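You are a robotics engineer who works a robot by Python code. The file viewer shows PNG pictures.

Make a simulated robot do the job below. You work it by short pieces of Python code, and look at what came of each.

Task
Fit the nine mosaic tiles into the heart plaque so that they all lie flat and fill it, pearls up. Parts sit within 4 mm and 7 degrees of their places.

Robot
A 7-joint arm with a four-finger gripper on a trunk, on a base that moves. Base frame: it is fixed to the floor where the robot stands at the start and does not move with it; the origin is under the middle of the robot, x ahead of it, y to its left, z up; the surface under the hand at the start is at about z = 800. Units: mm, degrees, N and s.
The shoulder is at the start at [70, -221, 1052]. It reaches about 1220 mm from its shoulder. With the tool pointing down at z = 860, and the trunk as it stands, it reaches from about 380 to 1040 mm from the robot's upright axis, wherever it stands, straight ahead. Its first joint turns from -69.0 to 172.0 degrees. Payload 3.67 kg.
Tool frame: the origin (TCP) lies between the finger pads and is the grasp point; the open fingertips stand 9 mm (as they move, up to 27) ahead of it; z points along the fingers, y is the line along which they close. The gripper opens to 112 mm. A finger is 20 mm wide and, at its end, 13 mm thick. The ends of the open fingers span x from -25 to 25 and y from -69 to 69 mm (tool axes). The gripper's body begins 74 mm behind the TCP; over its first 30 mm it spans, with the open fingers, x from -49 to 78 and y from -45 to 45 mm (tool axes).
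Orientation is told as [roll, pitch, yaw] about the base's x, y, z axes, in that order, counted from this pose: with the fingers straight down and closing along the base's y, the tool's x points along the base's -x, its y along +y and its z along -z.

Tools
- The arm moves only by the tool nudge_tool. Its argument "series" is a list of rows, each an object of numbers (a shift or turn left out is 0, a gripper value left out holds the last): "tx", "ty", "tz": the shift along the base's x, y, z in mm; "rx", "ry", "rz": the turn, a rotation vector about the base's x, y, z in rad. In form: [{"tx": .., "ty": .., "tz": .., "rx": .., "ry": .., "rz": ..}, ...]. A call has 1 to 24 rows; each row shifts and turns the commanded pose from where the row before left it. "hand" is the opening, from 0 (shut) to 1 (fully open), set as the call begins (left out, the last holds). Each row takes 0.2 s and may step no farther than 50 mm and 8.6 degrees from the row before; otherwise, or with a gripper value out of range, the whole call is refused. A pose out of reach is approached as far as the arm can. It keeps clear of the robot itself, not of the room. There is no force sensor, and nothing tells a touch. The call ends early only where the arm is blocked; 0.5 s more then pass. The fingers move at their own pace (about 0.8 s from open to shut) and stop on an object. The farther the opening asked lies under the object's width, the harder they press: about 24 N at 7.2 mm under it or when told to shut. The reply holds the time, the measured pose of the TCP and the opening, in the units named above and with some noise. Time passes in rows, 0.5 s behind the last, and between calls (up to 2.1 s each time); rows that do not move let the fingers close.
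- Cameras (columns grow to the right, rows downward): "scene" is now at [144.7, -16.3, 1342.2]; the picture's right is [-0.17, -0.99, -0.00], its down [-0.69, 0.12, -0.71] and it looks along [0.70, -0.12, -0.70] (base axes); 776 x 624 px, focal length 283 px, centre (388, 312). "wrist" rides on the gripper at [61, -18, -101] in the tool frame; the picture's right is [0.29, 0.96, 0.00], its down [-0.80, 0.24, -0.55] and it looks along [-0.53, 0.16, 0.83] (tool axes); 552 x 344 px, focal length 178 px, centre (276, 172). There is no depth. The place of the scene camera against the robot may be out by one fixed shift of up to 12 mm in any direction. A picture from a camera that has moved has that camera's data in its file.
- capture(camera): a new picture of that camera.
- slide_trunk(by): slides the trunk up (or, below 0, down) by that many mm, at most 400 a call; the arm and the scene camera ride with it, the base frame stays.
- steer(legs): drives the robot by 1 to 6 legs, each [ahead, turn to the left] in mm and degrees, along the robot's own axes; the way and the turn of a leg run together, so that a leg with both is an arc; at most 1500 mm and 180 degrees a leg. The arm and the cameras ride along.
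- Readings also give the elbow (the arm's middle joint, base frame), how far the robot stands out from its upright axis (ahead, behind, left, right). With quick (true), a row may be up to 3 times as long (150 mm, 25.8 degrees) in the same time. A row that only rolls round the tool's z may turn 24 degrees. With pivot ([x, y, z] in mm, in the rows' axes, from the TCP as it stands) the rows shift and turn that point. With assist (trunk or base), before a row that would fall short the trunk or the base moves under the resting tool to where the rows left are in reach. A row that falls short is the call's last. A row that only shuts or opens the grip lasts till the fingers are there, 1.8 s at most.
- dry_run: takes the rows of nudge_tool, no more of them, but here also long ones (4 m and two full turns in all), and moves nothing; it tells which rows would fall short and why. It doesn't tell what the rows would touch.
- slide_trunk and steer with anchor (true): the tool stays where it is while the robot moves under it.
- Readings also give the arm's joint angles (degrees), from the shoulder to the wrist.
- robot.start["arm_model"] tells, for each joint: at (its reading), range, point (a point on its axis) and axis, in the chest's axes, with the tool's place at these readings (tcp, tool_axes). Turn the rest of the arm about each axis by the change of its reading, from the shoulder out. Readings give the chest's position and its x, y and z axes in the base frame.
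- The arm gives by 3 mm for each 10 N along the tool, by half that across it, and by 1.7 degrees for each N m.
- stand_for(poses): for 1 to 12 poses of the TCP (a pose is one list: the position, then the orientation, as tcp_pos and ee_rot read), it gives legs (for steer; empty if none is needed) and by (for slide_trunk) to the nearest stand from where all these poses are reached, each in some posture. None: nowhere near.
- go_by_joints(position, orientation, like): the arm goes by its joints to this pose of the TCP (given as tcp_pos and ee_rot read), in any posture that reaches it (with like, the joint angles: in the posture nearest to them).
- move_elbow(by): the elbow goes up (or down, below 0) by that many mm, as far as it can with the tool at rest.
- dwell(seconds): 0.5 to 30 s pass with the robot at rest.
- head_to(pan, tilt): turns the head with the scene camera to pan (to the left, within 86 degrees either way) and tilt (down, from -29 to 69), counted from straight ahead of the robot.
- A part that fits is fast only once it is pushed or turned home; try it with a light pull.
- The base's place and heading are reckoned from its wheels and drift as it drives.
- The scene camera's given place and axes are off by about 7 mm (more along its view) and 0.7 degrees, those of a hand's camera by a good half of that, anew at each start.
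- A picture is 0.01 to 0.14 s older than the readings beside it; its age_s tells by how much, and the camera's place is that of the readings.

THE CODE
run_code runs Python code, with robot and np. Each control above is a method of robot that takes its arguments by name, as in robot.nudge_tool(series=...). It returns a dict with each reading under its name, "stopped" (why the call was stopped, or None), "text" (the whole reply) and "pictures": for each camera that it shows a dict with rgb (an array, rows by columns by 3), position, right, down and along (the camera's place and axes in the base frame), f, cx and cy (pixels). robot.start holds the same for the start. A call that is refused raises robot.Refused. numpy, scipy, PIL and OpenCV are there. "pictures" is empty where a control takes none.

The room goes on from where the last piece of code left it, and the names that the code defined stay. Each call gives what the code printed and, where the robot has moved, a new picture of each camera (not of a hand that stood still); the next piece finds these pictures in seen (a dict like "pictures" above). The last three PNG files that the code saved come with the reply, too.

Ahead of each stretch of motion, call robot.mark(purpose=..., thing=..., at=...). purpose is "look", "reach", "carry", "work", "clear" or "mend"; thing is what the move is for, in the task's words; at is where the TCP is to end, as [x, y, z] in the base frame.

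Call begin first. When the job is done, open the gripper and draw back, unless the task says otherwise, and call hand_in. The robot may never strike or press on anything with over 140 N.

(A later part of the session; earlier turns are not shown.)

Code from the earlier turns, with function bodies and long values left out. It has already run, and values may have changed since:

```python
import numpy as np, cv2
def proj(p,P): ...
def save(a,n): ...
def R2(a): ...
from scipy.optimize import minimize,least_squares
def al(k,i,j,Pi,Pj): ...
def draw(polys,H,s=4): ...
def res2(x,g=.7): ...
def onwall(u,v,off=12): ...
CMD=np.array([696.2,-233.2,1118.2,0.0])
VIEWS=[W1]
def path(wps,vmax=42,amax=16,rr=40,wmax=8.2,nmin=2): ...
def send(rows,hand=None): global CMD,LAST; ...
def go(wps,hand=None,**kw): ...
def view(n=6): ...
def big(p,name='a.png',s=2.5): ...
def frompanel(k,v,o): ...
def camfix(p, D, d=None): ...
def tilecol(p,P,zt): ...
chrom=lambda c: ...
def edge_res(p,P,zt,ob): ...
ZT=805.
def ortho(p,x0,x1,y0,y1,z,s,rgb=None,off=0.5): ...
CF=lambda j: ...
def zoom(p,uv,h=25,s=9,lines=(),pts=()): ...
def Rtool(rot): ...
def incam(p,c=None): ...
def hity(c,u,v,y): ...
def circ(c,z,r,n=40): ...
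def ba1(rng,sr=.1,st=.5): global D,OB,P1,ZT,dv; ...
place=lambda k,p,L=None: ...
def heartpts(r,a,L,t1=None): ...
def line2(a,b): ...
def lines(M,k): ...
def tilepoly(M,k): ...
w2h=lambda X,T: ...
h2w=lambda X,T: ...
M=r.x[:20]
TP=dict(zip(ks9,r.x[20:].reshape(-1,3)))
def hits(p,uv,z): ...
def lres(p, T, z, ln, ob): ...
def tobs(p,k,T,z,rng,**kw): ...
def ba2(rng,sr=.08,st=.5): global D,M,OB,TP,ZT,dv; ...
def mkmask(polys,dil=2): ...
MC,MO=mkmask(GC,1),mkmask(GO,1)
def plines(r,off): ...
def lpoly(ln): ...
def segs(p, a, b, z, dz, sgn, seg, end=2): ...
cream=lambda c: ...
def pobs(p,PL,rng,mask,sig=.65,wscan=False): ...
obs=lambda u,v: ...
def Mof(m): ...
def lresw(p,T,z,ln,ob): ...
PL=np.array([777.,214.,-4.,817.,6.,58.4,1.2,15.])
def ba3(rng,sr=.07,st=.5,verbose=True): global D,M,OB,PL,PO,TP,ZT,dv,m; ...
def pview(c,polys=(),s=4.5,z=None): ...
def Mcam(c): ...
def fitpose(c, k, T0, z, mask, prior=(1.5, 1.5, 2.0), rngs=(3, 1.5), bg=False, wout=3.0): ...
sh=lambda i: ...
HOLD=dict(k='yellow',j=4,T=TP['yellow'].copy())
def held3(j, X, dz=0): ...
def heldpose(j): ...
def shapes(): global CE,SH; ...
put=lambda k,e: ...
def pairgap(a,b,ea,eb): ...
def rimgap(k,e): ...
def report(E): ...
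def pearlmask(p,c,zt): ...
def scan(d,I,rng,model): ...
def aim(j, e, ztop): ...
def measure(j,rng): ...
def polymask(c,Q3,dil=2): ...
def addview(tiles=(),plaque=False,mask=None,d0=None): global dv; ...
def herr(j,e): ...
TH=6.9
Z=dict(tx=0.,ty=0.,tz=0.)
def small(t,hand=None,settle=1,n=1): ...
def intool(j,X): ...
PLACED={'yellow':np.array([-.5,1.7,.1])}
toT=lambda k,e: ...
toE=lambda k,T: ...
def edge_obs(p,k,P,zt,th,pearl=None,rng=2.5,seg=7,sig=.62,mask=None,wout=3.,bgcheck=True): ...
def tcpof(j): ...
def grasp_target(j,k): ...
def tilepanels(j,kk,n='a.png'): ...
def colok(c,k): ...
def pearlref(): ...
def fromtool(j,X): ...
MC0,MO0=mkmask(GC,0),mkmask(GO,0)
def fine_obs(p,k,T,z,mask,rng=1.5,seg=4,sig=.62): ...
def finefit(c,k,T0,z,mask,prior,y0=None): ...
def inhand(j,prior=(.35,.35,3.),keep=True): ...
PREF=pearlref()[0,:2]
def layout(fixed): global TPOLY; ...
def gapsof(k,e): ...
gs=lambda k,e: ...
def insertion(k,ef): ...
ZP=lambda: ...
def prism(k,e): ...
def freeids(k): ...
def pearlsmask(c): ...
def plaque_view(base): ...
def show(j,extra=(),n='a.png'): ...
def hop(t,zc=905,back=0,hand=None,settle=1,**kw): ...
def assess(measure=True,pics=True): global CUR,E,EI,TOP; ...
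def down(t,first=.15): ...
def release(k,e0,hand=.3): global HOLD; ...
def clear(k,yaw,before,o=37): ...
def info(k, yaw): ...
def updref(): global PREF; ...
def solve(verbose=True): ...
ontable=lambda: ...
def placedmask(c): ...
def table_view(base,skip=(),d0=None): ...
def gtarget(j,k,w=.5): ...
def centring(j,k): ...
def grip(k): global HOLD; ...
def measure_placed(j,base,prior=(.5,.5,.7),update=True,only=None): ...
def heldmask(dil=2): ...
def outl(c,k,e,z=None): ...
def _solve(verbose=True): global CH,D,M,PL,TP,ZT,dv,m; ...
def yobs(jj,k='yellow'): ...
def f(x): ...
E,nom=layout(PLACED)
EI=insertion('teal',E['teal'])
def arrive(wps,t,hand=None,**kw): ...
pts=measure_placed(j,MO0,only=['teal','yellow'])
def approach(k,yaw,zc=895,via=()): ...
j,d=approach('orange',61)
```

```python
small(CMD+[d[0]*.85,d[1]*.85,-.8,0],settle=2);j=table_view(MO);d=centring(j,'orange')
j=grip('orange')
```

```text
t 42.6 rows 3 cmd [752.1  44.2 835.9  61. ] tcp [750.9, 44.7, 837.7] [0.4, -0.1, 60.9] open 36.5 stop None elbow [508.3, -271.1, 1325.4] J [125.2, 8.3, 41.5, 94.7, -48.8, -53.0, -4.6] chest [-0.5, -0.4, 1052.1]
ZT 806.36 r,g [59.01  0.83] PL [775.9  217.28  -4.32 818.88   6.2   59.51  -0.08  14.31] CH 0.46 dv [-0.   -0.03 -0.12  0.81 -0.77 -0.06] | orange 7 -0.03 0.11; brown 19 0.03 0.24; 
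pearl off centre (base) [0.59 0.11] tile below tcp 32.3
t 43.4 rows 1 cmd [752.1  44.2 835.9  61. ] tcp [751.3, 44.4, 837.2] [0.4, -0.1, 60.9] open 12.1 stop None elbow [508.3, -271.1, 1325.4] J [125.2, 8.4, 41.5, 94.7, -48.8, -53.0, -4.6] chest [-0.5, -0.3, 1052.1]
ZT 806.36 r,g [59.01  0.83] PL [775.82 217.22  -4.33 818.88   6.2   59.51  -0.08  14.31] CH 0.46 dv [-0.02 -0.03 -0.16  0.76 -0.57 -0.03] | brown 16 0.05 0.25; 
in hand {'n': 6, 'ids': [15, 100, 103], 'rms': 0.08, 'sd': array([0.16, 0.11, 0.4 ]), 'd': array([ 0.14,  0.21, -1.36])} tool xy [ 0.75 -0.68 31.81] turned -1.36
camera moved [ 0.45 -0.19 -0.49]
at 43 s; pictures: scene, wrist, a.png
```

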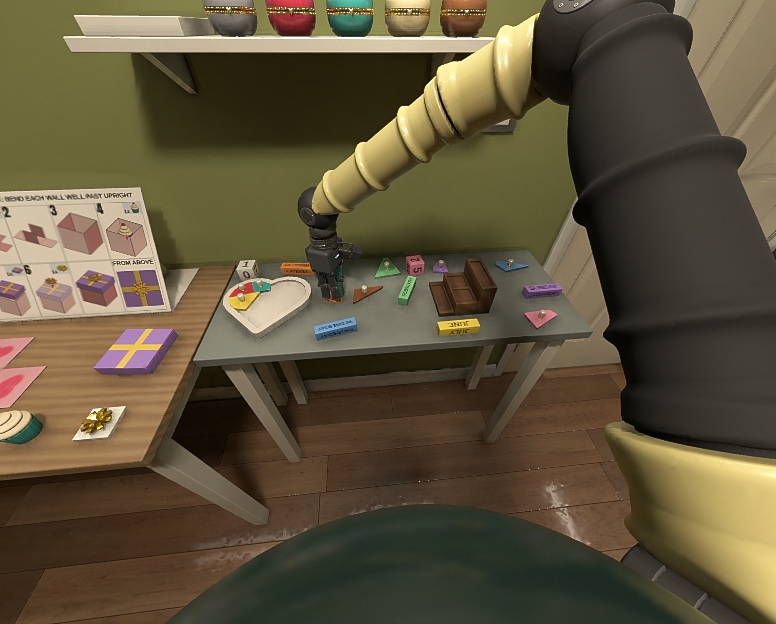

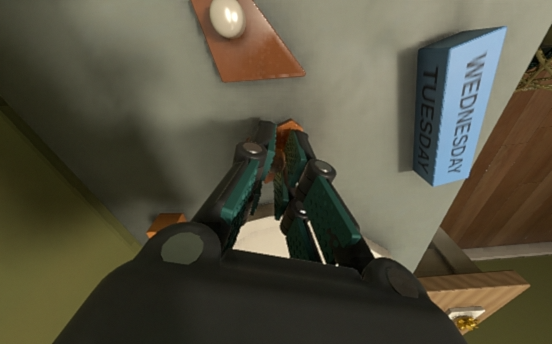

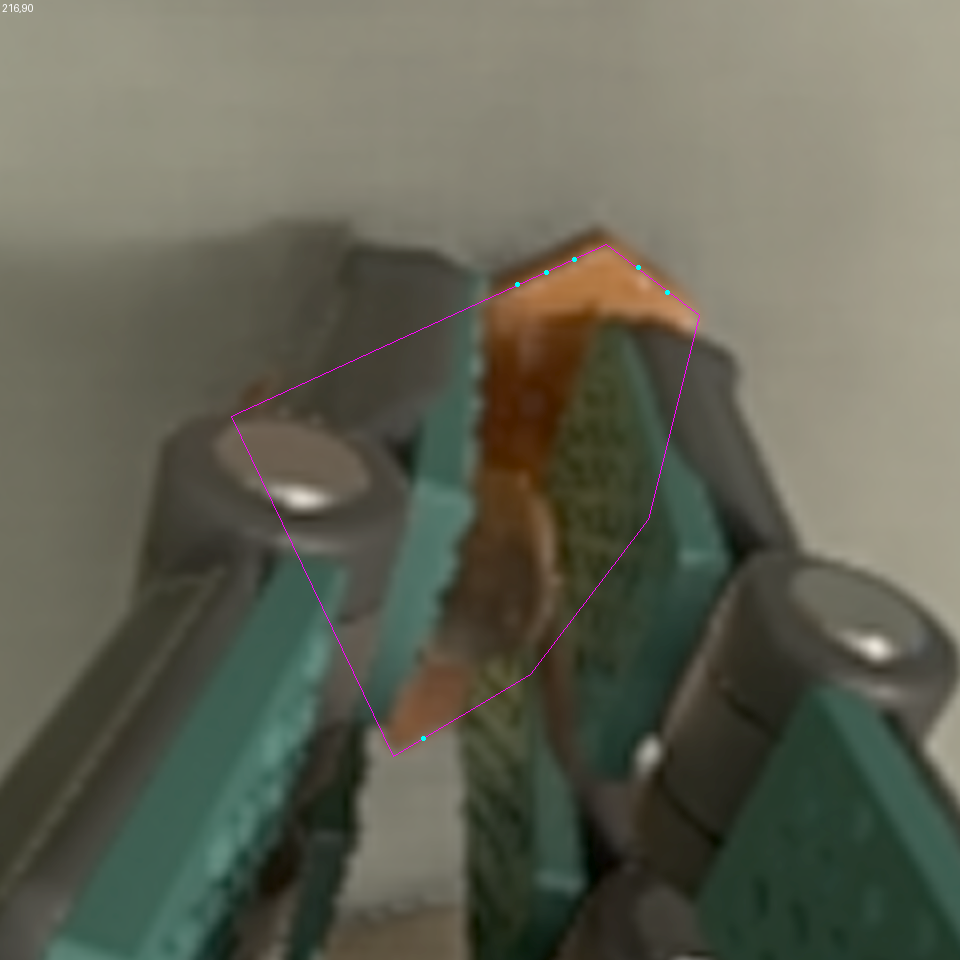

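```python
BIAS=np.array([.4,1.3,1.3])   # tool reached minus commanded, seen at the plaque
def carry(zc=892,via=(),back=0):
    global E,EI
    k=HOLD['k'];j=HOLD['j'];E,nom=layout(PLACED);EI=insertion(k,E[k]);t=aim(j,EI,PL[3]+TH+3.2)
    t[:3]+=(tcpof(j)-VIEWS[j]['cmd'][:3])-BIAS;print('target',np.round(t,1),gs(k,EI))
    robot.mark(purpose='carry',thing=k+' mosaic tile',at=[float(t[0]),float(t[1]),850.])
    a=CMD.copy();da=t[3]-a[3]
    return t,[(a[0]-back,a[1],zc,a[3]+.04*da)]+list(via)+[(t[0],t[1],zc,t[3]-.03*da)]
t,w=carry();arrive(w,t,vmax=40,amax=13,rr=30)
j=assess()
```

```text
target [811.2 181.2 859.5 -68. ] {'teal': [2.41, 2.42], 'rim': [2.27, 2.61]}
t 48.1 rows 22 cmd [811.2 181.2 859.5 -68. ] tcp [810.1, 180.2, 860.6] [0.0, 0.1, -67.8] open 12.1 stop None elbow [480.9, -68.8, 1333.7] J [127.9, -15.3, 27.8, 74.0, -15.9, -54.6, 106.1] chest [-0.3, -0.2, 1052.3]
ZT 806.28 r,g [59.    0.82] PL [776.   217.08  -4.34 818.79   6.2   59.5   -0.06  14.33] CH 0.45 dv [ 0.05 -0.16  0.04 -1.03  0.01  0.68] | 0 22 -0.06 0.07; 1 42 0.02 0.08; 
  placed yellow [-0.31  1.42 -0.44] change [-0.09 -0.29  0.09] n 14 [107] rms 0.08
  placed teal [0.55 0.44 0.28] change [ 0.05 -0.23  0.38] n 12 [100, 101] rms 0.13
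in hand {'n': 6, 'ids': [15, 100, 103], 'rms': 0.07, 'sd': array([0.17, 0.11, 0.4 ]), 'd': array([ 0.16,  0.21, -0.07])} tool xy [ 0.68 -0.9  31.87] turned -1.42
orange offset [-2.25 -3.96  0.37] wanted [ 0.3  -0.36 -0.01] top above rim 10.19
in hand {'n': 4, 'ids': [15, 100], 'rms': 0.21, 'sd': array([0.41, 0.35, 1.31]), 'd': array([ 0.56,  0.2 , -0.18])} tool xy [ 0.49 -1.25 31.87] turned -1.6
now [-2.25 -3.96  0.37] {'teal': [4.87, 4.88], 'rim': [2.17, 4.87]}
insert [-1.6  -1.33 -0.08] {'teal': [2.3, 2.37], 'rim': [2.23, 2.71]}
final [ 0.3  -0.36 -0.01] {'teal': [1.55, 1.6], 'rim': [0.55, 0.6]}
tool error [-0.01 -1.39  1.36]
at 48 s; pictures: scene, wrist, b.png, a.png
```

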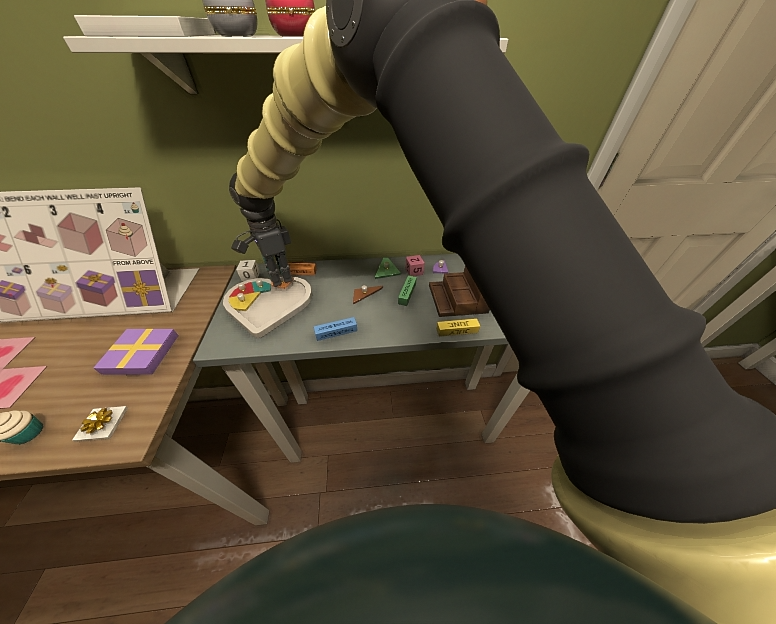

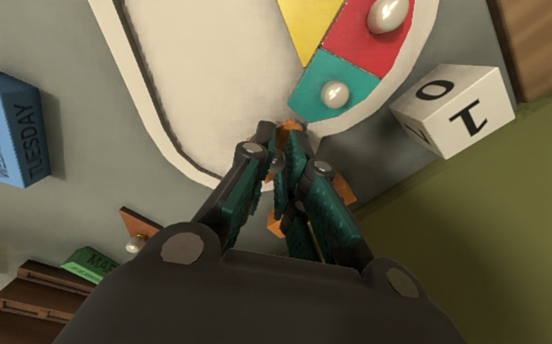

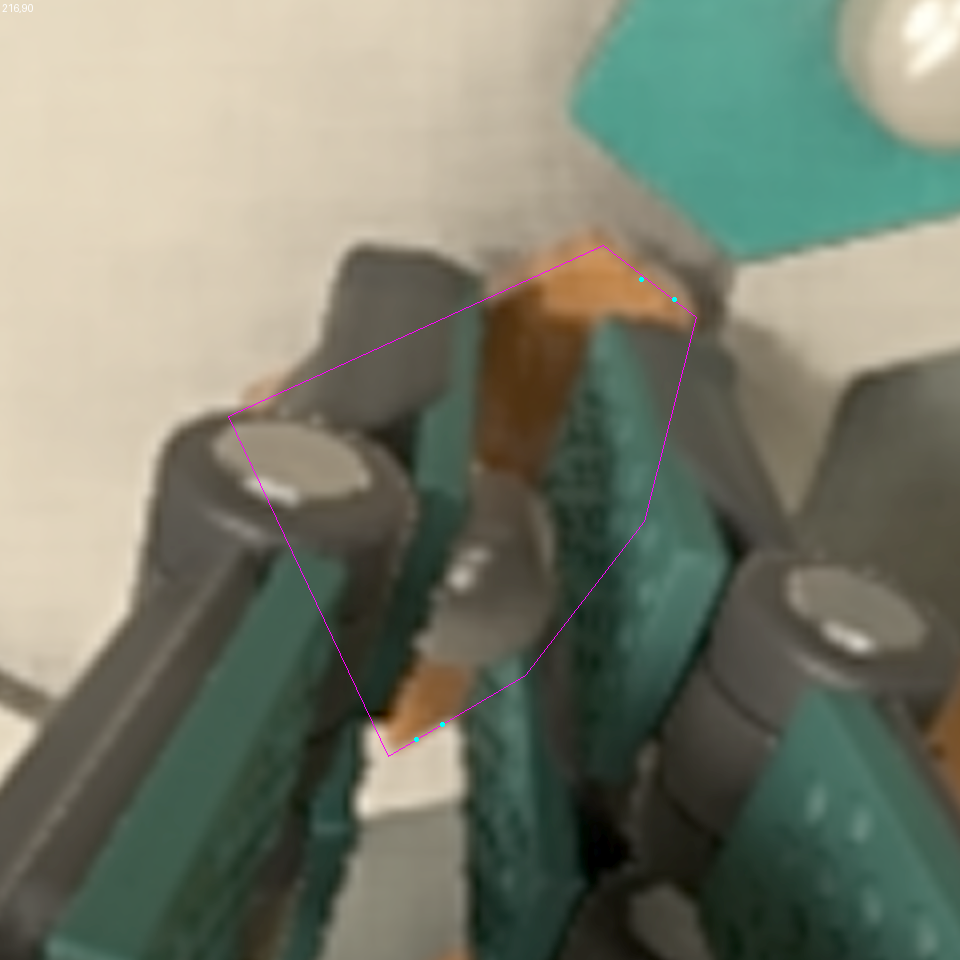

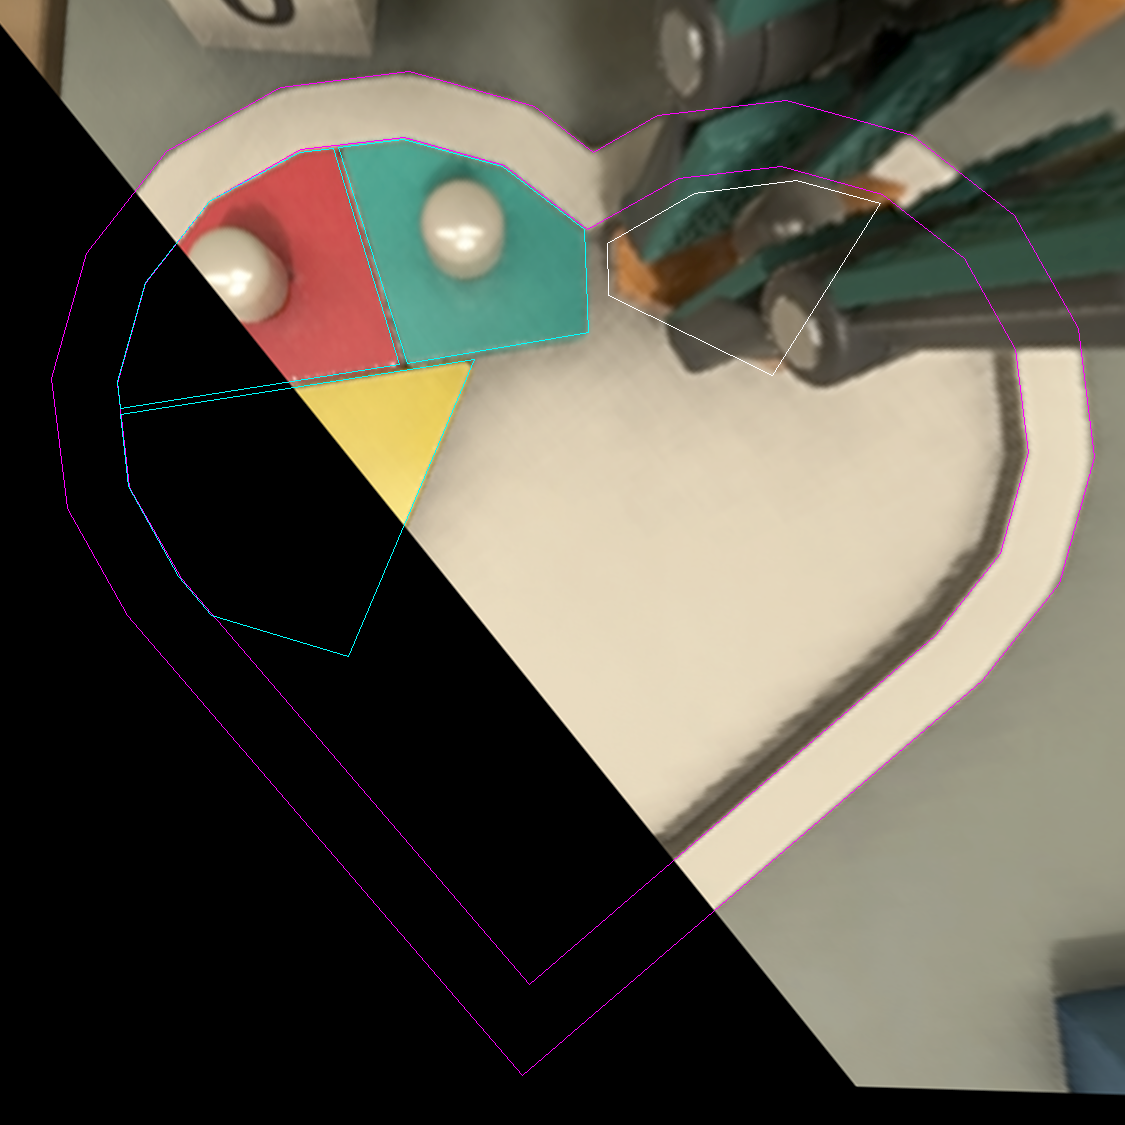

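```python
def seat(j,ei,ef,top=1.9):
    a=aim(j,ei,PL[3]+top+.4);b=aim(j,ef,PL[3]+top);d=a-CMD;e=b-a
    rows=[dict(tx=d[0],ty=d[1],tz=d[2]*.15,rz=np.radians(d[3])),dict(tz=d[2]*.45),dict(tz=d[2]*.4),dict(tx=e[0],ty=e[1],tz=e[2],rz=np.radians(e[3])),Z,Z]
    return send([{k:float(v) for k,v in r.items()} for r in rows])
seat(j,np.array([-1.3,-1.1,0]),E['orange']+[.15,0,0]);j=assess(measure=False)
```

```text
t 49.4 rows 6 cmd [814.2 184.5 851.2 -68.3] tcp [812.6, 184.5, 852.7] [-0.2, 0.1, -68.3] open 12.1 stop None elbow [494.5, -77.3, 1320.6] J [125.9, -14.0, 30.3, 73.0, -20.2, -55.2, 109.2] chest [-0.5, -0.1, 1052.6]
ZT 806.27 r,g [58.98  0.81] PL [775.86 217.05  -4.34 818.75   6.2   59.48  -0.05  14.34] CH 0.44 dv [-0.01 -0.23  0.07  0.36  0.41  0.07] | 0 22 -0.03 0.07; 1 43 0.01 0.07; 
in hand {'n': 6, 'ids': [15, 100, 103], 'rms': 0.07, 'sd': array([0.17, 0.11, 0.4 ]), 'd': array([ 0.15,  0.22, -0.02])} tool xy [ 0.8  -0.81 31.89] turned -1.46
orange offset [ 0.5   0.54 -0.13] wanted [ 0.31 -0.37 -0.01] top above rim 2.5
in hand {'n': 4, 'ids': [15, 100, 103], 'rms': 0.16, 'sd': array([0.21, 0.14, 0.44]), 'd': array([ 0.67,  0.31, -0.33])} tool xy [ 0.47 -1.22 31.89] turned -1.79
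now [ 0.5   0.54 -0.13] {'teal': [0.65, 0.73], 'rim': [-0.11, 0.6]}
insert [-1.59 -1.34 -0.09] {'teal': [2.3, 2.37], 'rim': [2.23, 2.72]}
final [ 0.31 -0.37 -0.01] {'teal': [1.55, 1.6], 'rim': [0.55, 0.6]}
tool error [-0.08 -0.68  1.93]
at 49 s; pictures: scene, wrist, b.png, a.png
```

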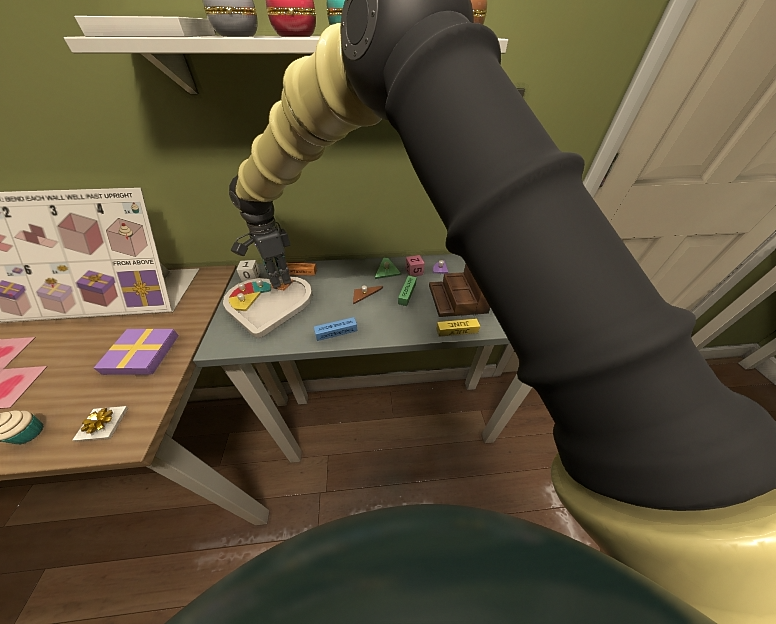

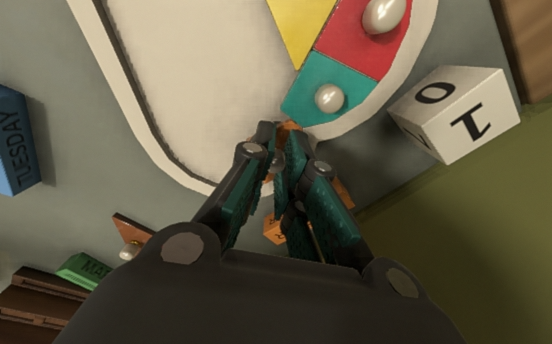

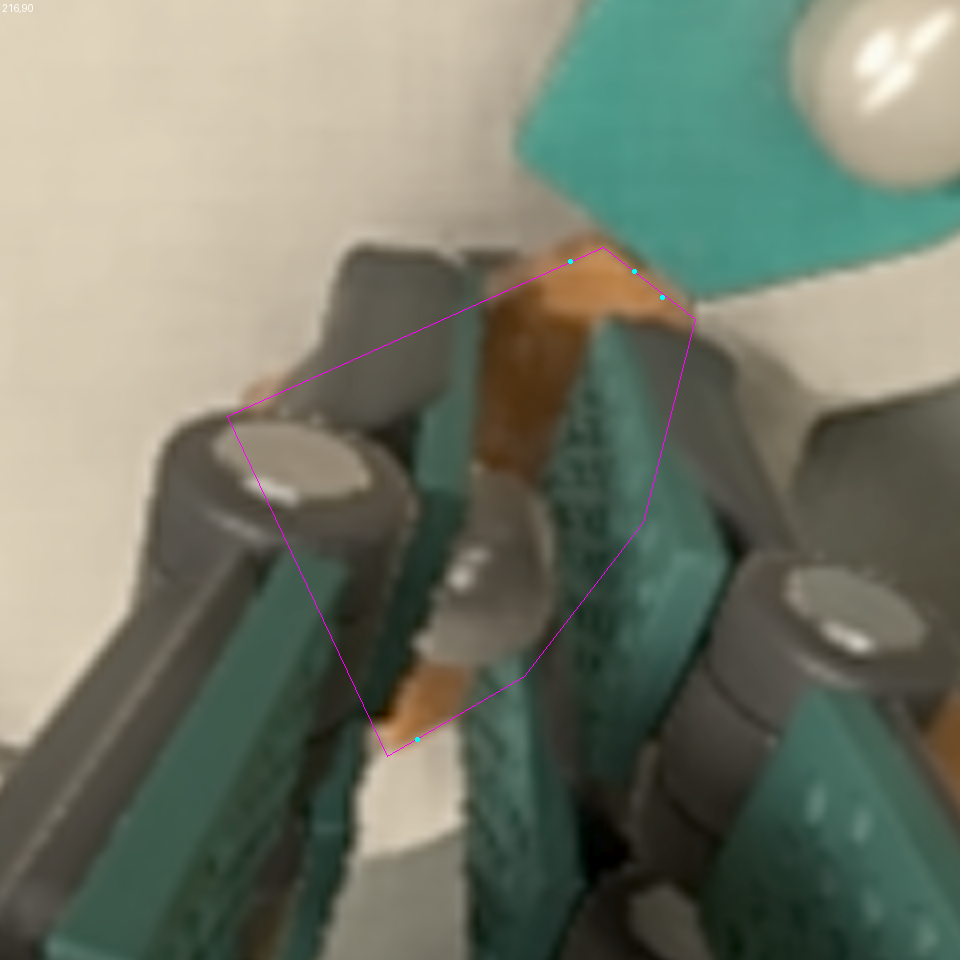

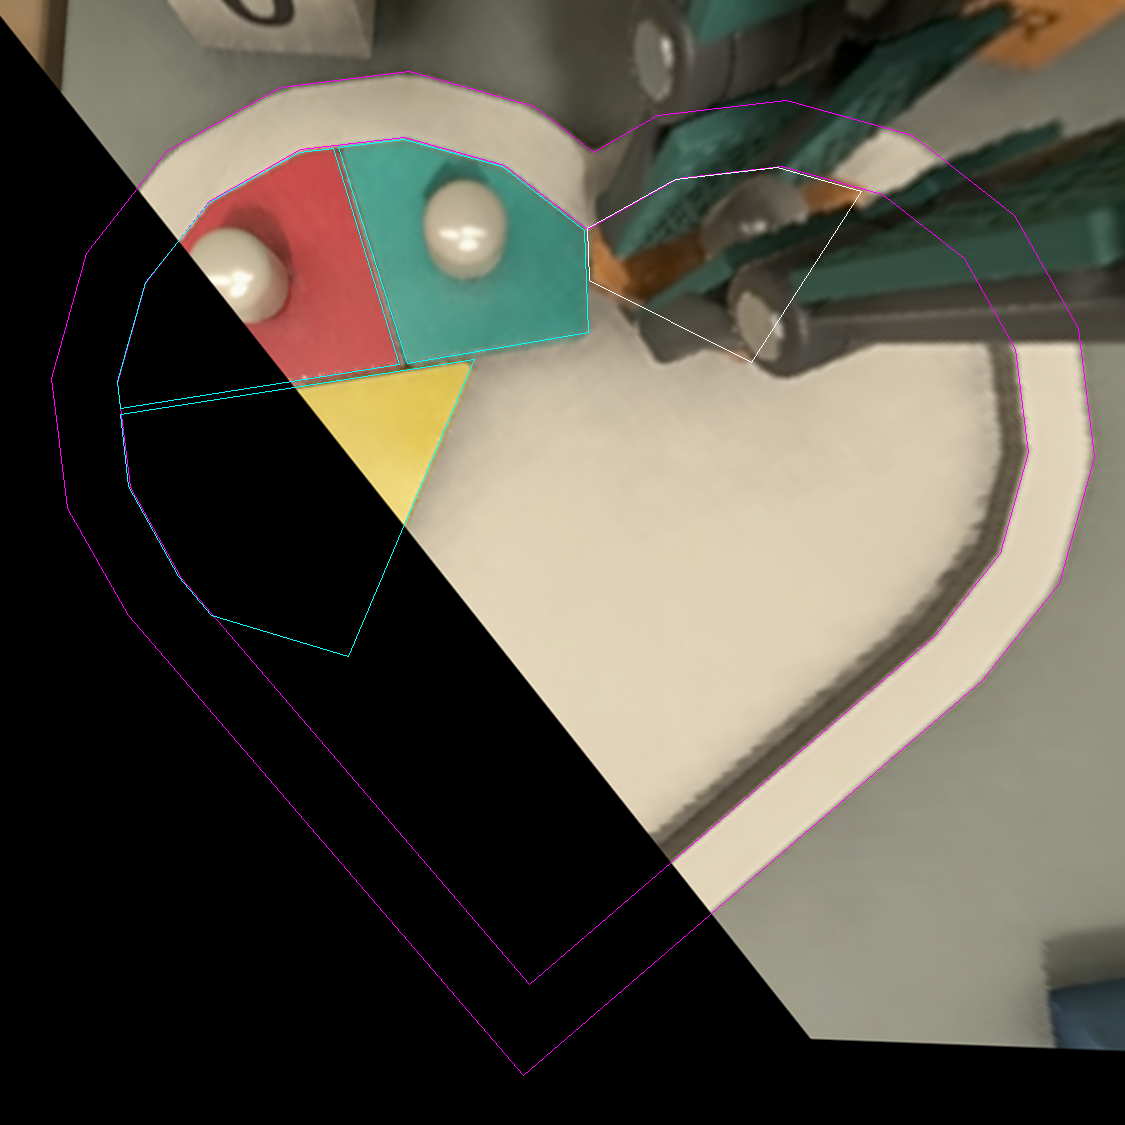

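```python
small(CMD+[0,-.2,-1.0,0],settle=1)
j=release('orange',CUR+[0,-.3,0],hand=.33)
pts=measure_placed(j,MO0,only=['orange','teal']);show(j)
j,d=approach('purple',9,zc=900)
```

```text
t 49.9 rows 2 cmd [814.2 184.3 850.2 -68.3] tcp [814.5, 183.5, 851.2] [-0.2, 0.1, -68.3] open 12.1 stop None elbow [495.5, -76.7, 1319.1] J [125.8, -14.1, 30.2, 73.0, -20.2, -55.2, 109.2] chest [-0.3, -0.2, 1052.6]
t 50.6 rows 1 cmd [814.2 184.3 850.2 -68.3] tcp [814.2, 183.5, 850.9] [-0.2, 0.1, -68.3] open 36.6 stop None elbow [495.5, -76.7, 1319.1] J [125.8, -14.1, 30.2, 73.0, -20.2, -55.1, 109.2] chest [-0.4, -0.2, 1052.6]
ZT 806.27 r,g [58.97  0.81] PL [775.85 216.99  -4.34 818.72   6.2   59.48  -0.04  14.35] CH 0.43 dv [-0.04 -0.16 -0.01 -0.12  0.26  0.23] | 0 22 -0.03 0.06; 1 42 0.01 0.05; 
  placed orange [ 0.6   0.12 -0.11] change [ 0.1  -0.12  0.02] n 6 [103, 104] rms 0.09
  placed teal [0.54 0.57 0.37] change [-0.01  0.13  0.09] n 9 [100, 101] rms 0.07
t 54.5 rows 19 cmd [ 837.6 -289.6  836.6    9. ] tcp [836.8, -291.4, 835.7] [-0.1, 0.1, 8.8] open 36.6 stop None elbow [456.5, -468.5, 1299.1] J [126.1, 30.2, 29.5, 88.1, -51.4, -57.5, 20.3] chest [0.4, -1.4, 1051.4]
ZT 806.19 r,g [58.99  0.82] PL [775.87 217.    -4.33 818.58   6.2   59.52  -0.04  14.36] CH 0.44 dv [ 0.05  0.08  0.03 -0.41 -1.24  0.41] | purple 7 0.01 0.06; green 13 0.05 0.07; brown 11 0.09 0.17; 
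pearl off centre (base) [0.91 1.55] tile below tcp 30.27
at 55 s; pictures: scene, wrist, a.png
```

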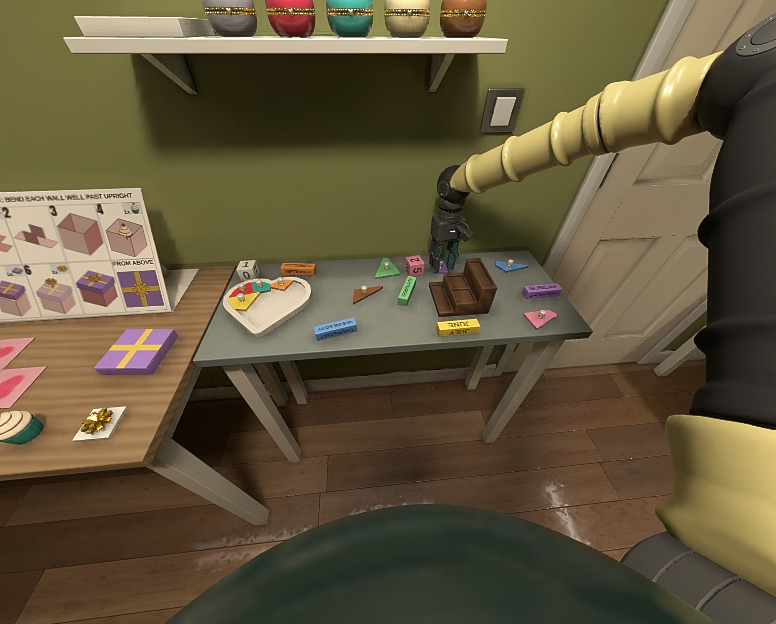

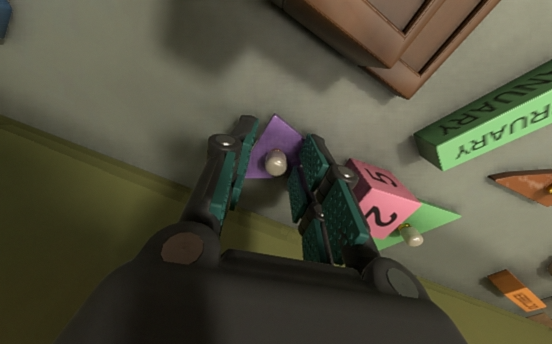

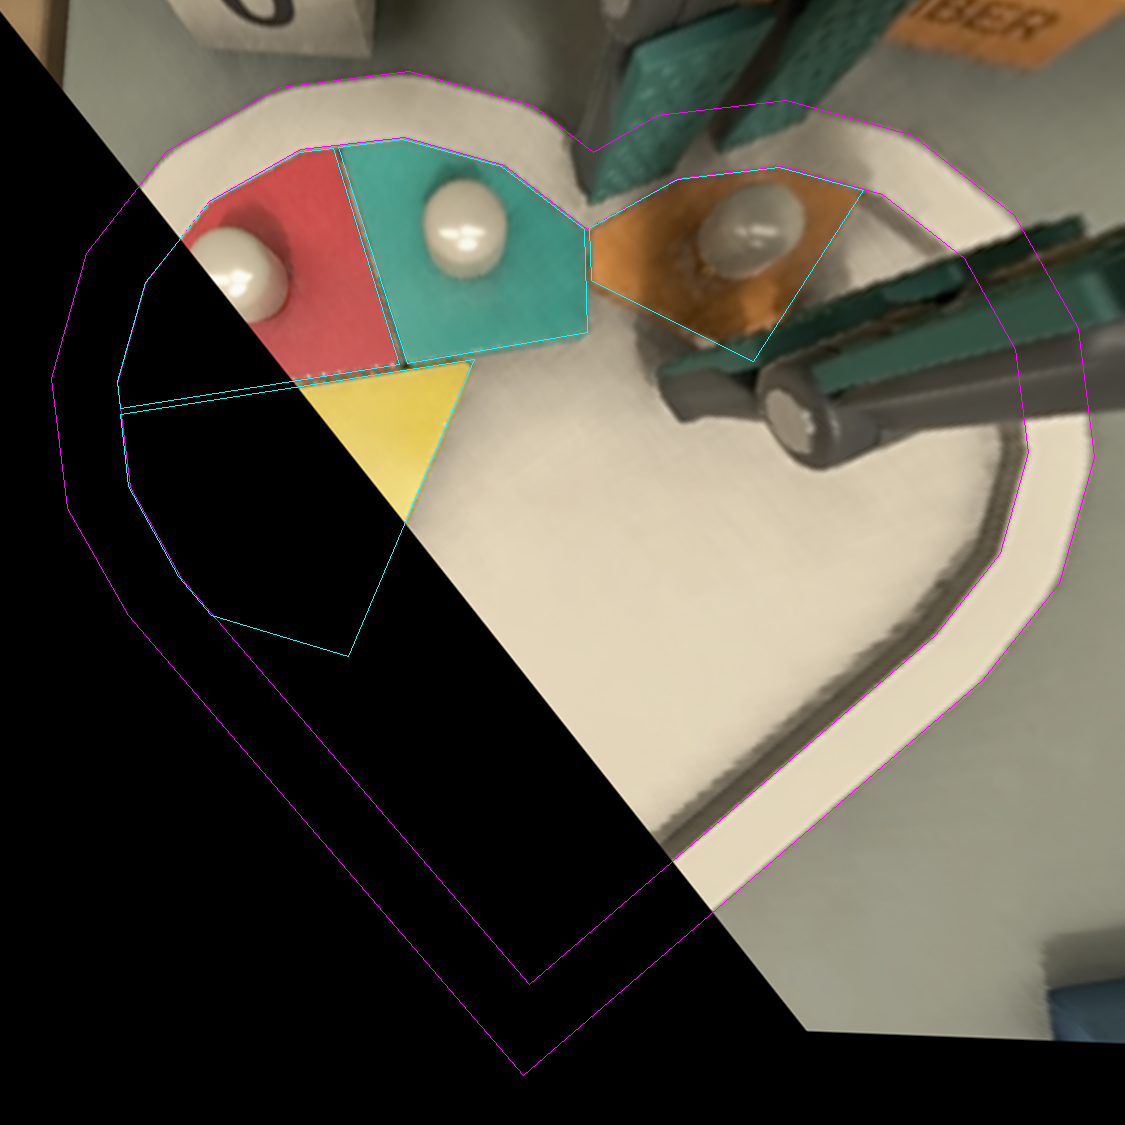

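```python
small(CMD+[d[0]*.8,d[1]*.8,.5,0],settle=2);j=table_view(MO);d=centring(j,'purple')
j=grip('purple')
```

```text
t 55.2 rows 3 cmd [ 838.3 -288.4  837.1    9. ] tcp [837.2, -289.0, 836.6] [-0.1, 0.0, 8.8] open 36.6 stop None elbow [459.9, -464.1, 1298.2] J [126.1, 30.1, 29.6, 88.0, -51.3, -57.5, 20.3] chest [0.5, -1.4, 1051.4]
ZT 806.19 r,g [59.03  0.85] PL [775.87 217.    -4.33 818.55   6.2   59.52  -0.04  14.36] CH 0.44 dv [-0.    0.04 -0.01  0.16 -0.73  0.19] | purple 9 -0.0 0.07; green 12 0.03 0.05; brown 10 0.05 0.13; 
pearl off centre (base) [0.16 0.15] tile below tcp 31.44
t 56.0 rows 1 cmd [ 838.3 -288.4  837.1    9. ] tcp [837.4, -289.5, 836.2] [-0.1, 0.1, 8.7] open 12.4 stop None elbow [462.5, -465.7, 1297.7] J [126.1, 30.1, 29.6, 88.0, -51.2, -57.5, 20.3] chest [0.5, -1.4, 1051.4]
ZT 806.2 r,g [59.03  0.86] PL [775.89 216.99  -4.34 818.54   6.2   59.53  -0.04  14.37] CH 0.45 dv [-0.02  0.08  0.09  0.58 -0.41  0.11] | green 13 0.03 0.05; brown 11 0.06 0.14; 
in hand {'n': 7, 'ids': [103, 104], 'rms': 0.34, 'sd': array([0.15, 0.43, 0.88]), 'd': array([ 0.17, -0.61, -0.16])} tool xy [ 1.03 -1.43 30.91] turned -0.16
camera moved [ 0.72 -0.24 -0.45]
at 56 s; pictures: scene, wrist, a.png
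```

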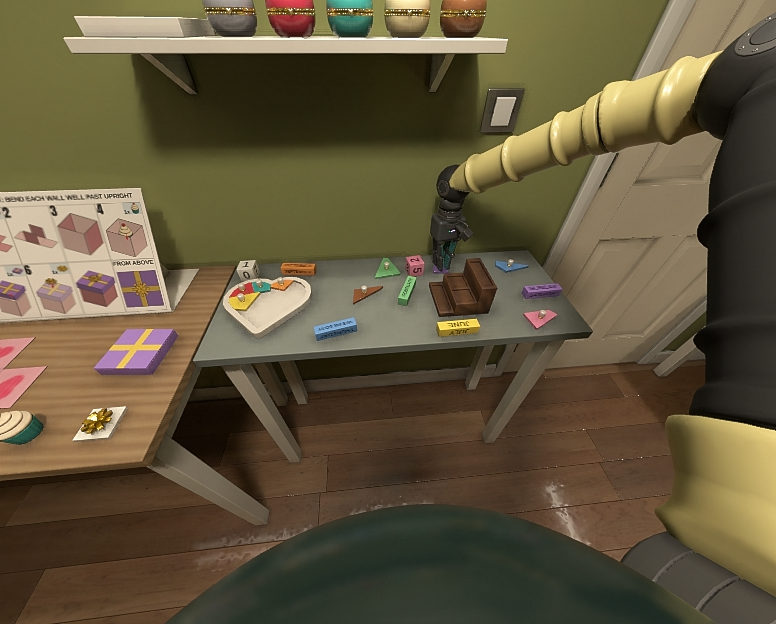

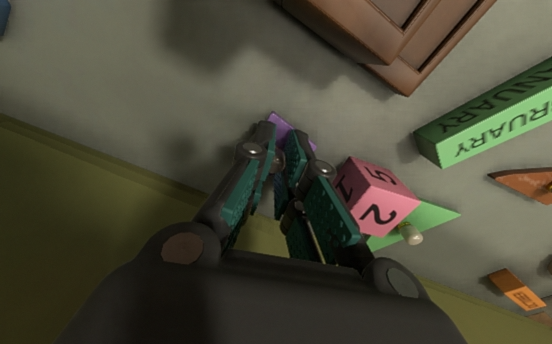

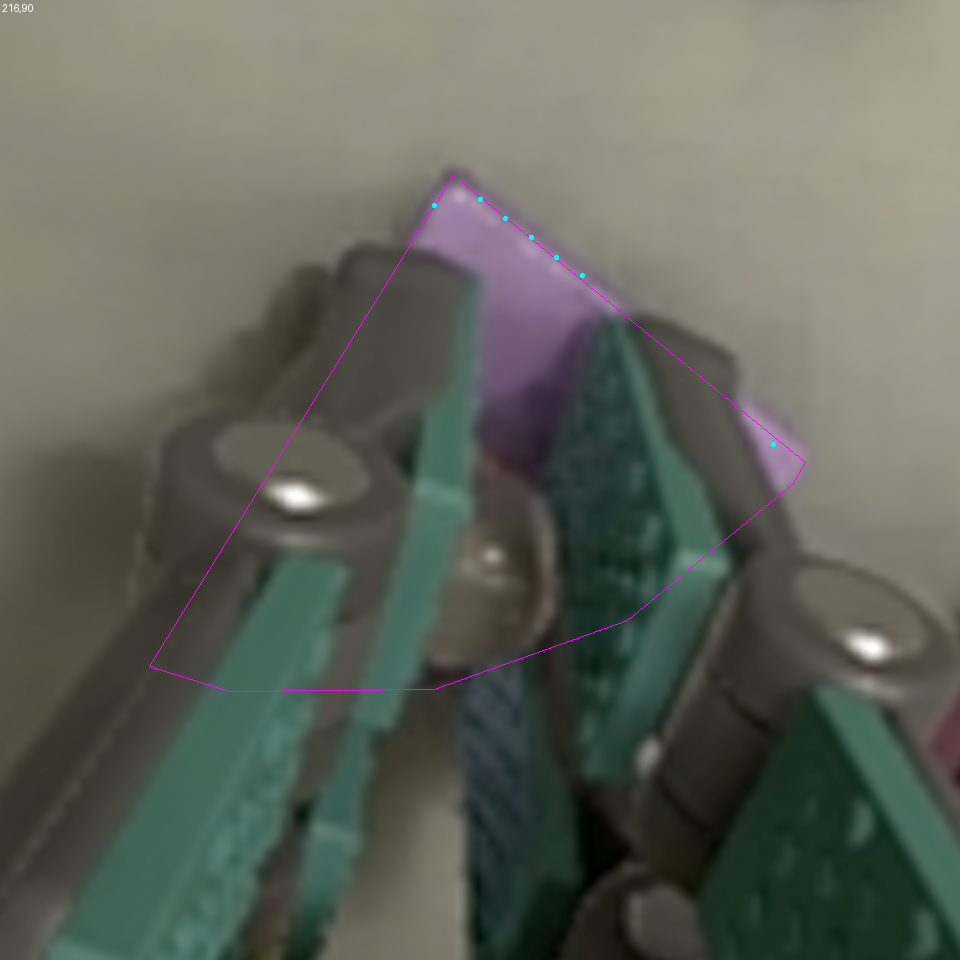

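```python
def finefit(c,k,T0,z,mask,prior,y0=None):
    ce=CE[k];ln=lines(M,k);mk=lambda y:np.r_[y[:2]-R2(y[2])@ce,y[2]];y=np.r_[h2w(ce,T0),T0[2]];y0=y.copy() if y0 is None else y0
    for rng in(2.5,1.5,1.2):
        o=fine_obs(c,k,mk(y),z,mask,rng,seg=3.5)
        if len(o)<2:return T0,dict(n=0,o=o)
        w=np.ones(len(o))
        for it in range(6):
            r=least_squares(lambda y:np.r_[w*lres(c,mk(y),z,ln,o)/.3,(y-y0)/prior],y);y=r.x;q=lres(c,mk(y),z,ln,o);w=1/np.sqrt(1+(q/.3)**2)
    return mk(y),dict(n=len(o),ids=sorted(set(o[:,0].astype(int).tolist())),rms=round(float(np.std(q)),2),sd=np.round(np.sqrt(np.diag(np.linalg.inv(r.jac.T@r.jac))),2),d=np.round(y-y0,2),o=o)
_inhand=inhand
def inhand(j,prior=(.25,.25,3.),keep=True): return _inhand(j,prior,keep)
im=inhand(j);print(PREF)
c=CF(j-1);W=h2w(SH['purple'],TP['purple'])
save(np.hstack([im,255*(zoom(c,(276,150),h=60,s=8,lines=[proj(c,np.c_[np.vstack([W,W[:1]]),np.full(len(W)+1,ZT)])])/255.)**.7])[100:750],'a.png')
```

```text
in hand {'n': 8, 'ids': [103, 104], 'rms': 0.08, 'sd': array([0.1 , 0.17, 0.37]), 'd': array([-0.02, -0.1 ,  1.43])} tool xy [ 1.14 -0.9  30.91] turned 1.28
[ 1.10317876 -0.80197874]
at 56 s; pictures: a.png
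```

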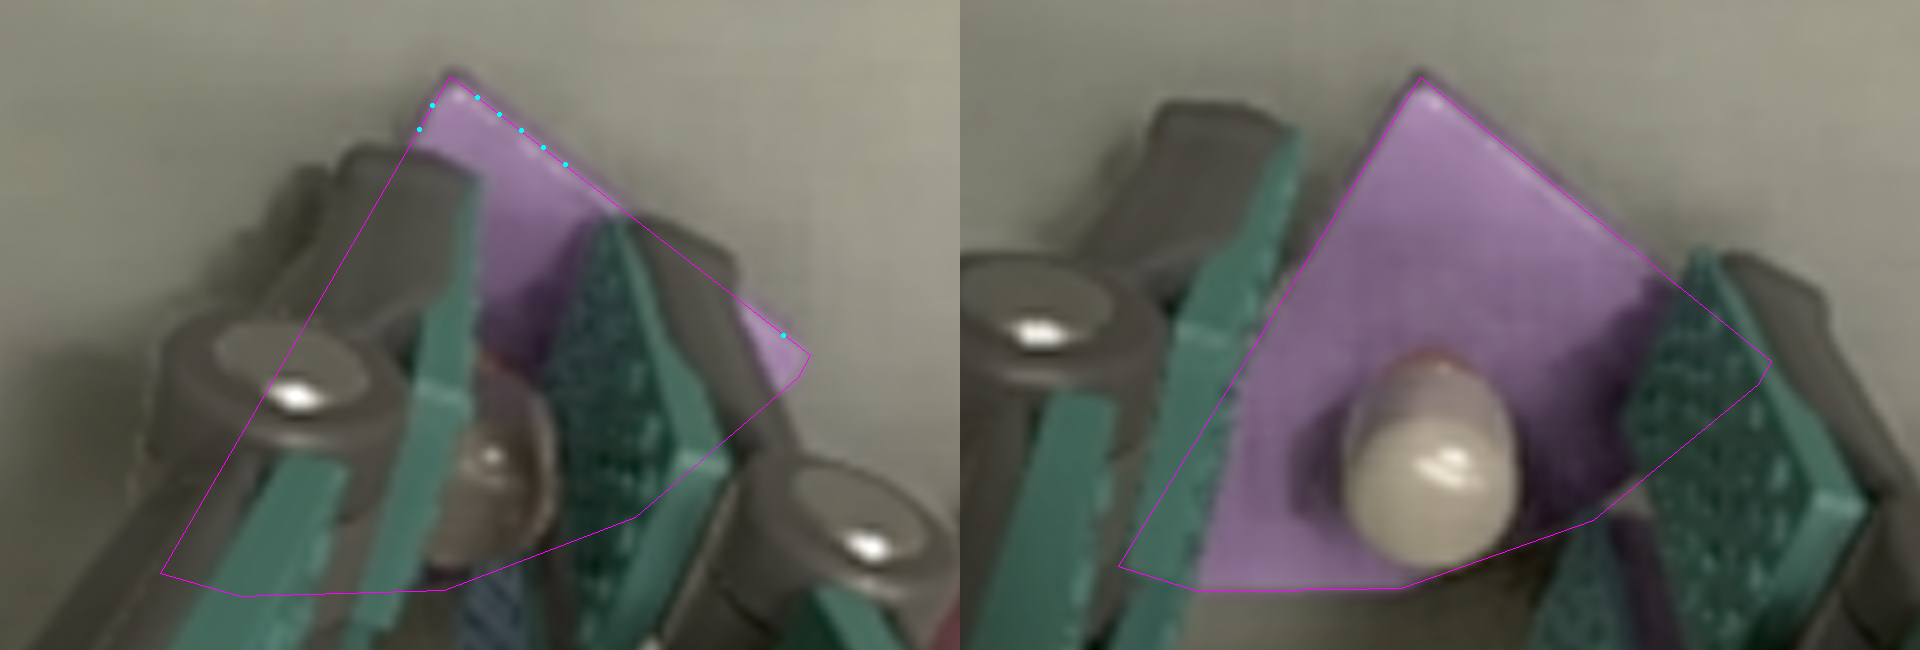

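```python
BIAS=np.array([-.4,-.7,1.3])
t,w=carry(zc=902,back=4);arrive(w,t,vmax=42,amax=14,rr=30)
j=assess()
```

```text
target [ 791.1  143.2  858.2 -102. ] {'orange': [1.54, 1.68], 'rim': [1.58, 3.13]}
t 60.5 rows 21 cmd [ 791.1  143.2  858.2 -102. ] tcp [791.3, 143.3, 857.6] [0.1, -0.2, -101.9] open 12.4 stop None elbow [461.5, -68.4, 1359.7] J [131.9, -15.5, 23.9, 80.9, -10.6, -50.1, 135.9] chest [0.5, -1.1, 1051.8]
ZT 806.2 r,g [59.03  0.86] PL [775.9  216.97  -4.34 818.54   6.2   59.53  -0.04  14.37] CH 0.44 dv [-0.03 -0.3   0.14 -0.06  0.06 -0.2 ] | 0 24 -0.04 0.05; 1 38 0.01 0.07; 
  placed teal [0.3  0.41 0.25] change [-0.24 -0.15 -0.12] n 12 [100, 101] rms 0.16
  placed orange [0.8  0.04 0.57] change [ 0.21 -0.08  0.67] n 12 [103] rms 0.18
in hand {'n': 8, 'ids': [103, 104], 'rms': 0.08, 'sd': array([0.1 , 0.17, 0.37]), 'd': array([-0.03, -0.09,  0.05])} tool xy [ 1.16 -0.89 30.88] turned 1.33
purple offset [-1.22  0.27 -0.04] wanted [ 0.43 -0.37  0.21] top above rim 9.1
in hand {'n': 3, 'ids': [103, 104], 'rms': 0.35, 'sd': array([0.23, 0.24, 0.68]), 'd': array([-0.11, -0.03, -2.11])} tool xy [ 1.22 -0.82 30.88] turned -0.79
now [-1.22  0.27 -0.04] {'orange': [1.43, 1.89], 'rim': [1.28, 2.25]}
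insert [-2.04  0.72 -0.03] {'orange': [1.43, 1.87], 'rim': [1.56, 3.18]}
final [ 0.43 -0.37  0.21] {'orange': [1.31, 1.59], 'rim': [0.52, 0.91]}
tool error [ 0.17 -1.02  0.29]
at 60 s; pictures: scene, wrist, b.png, a.png
```

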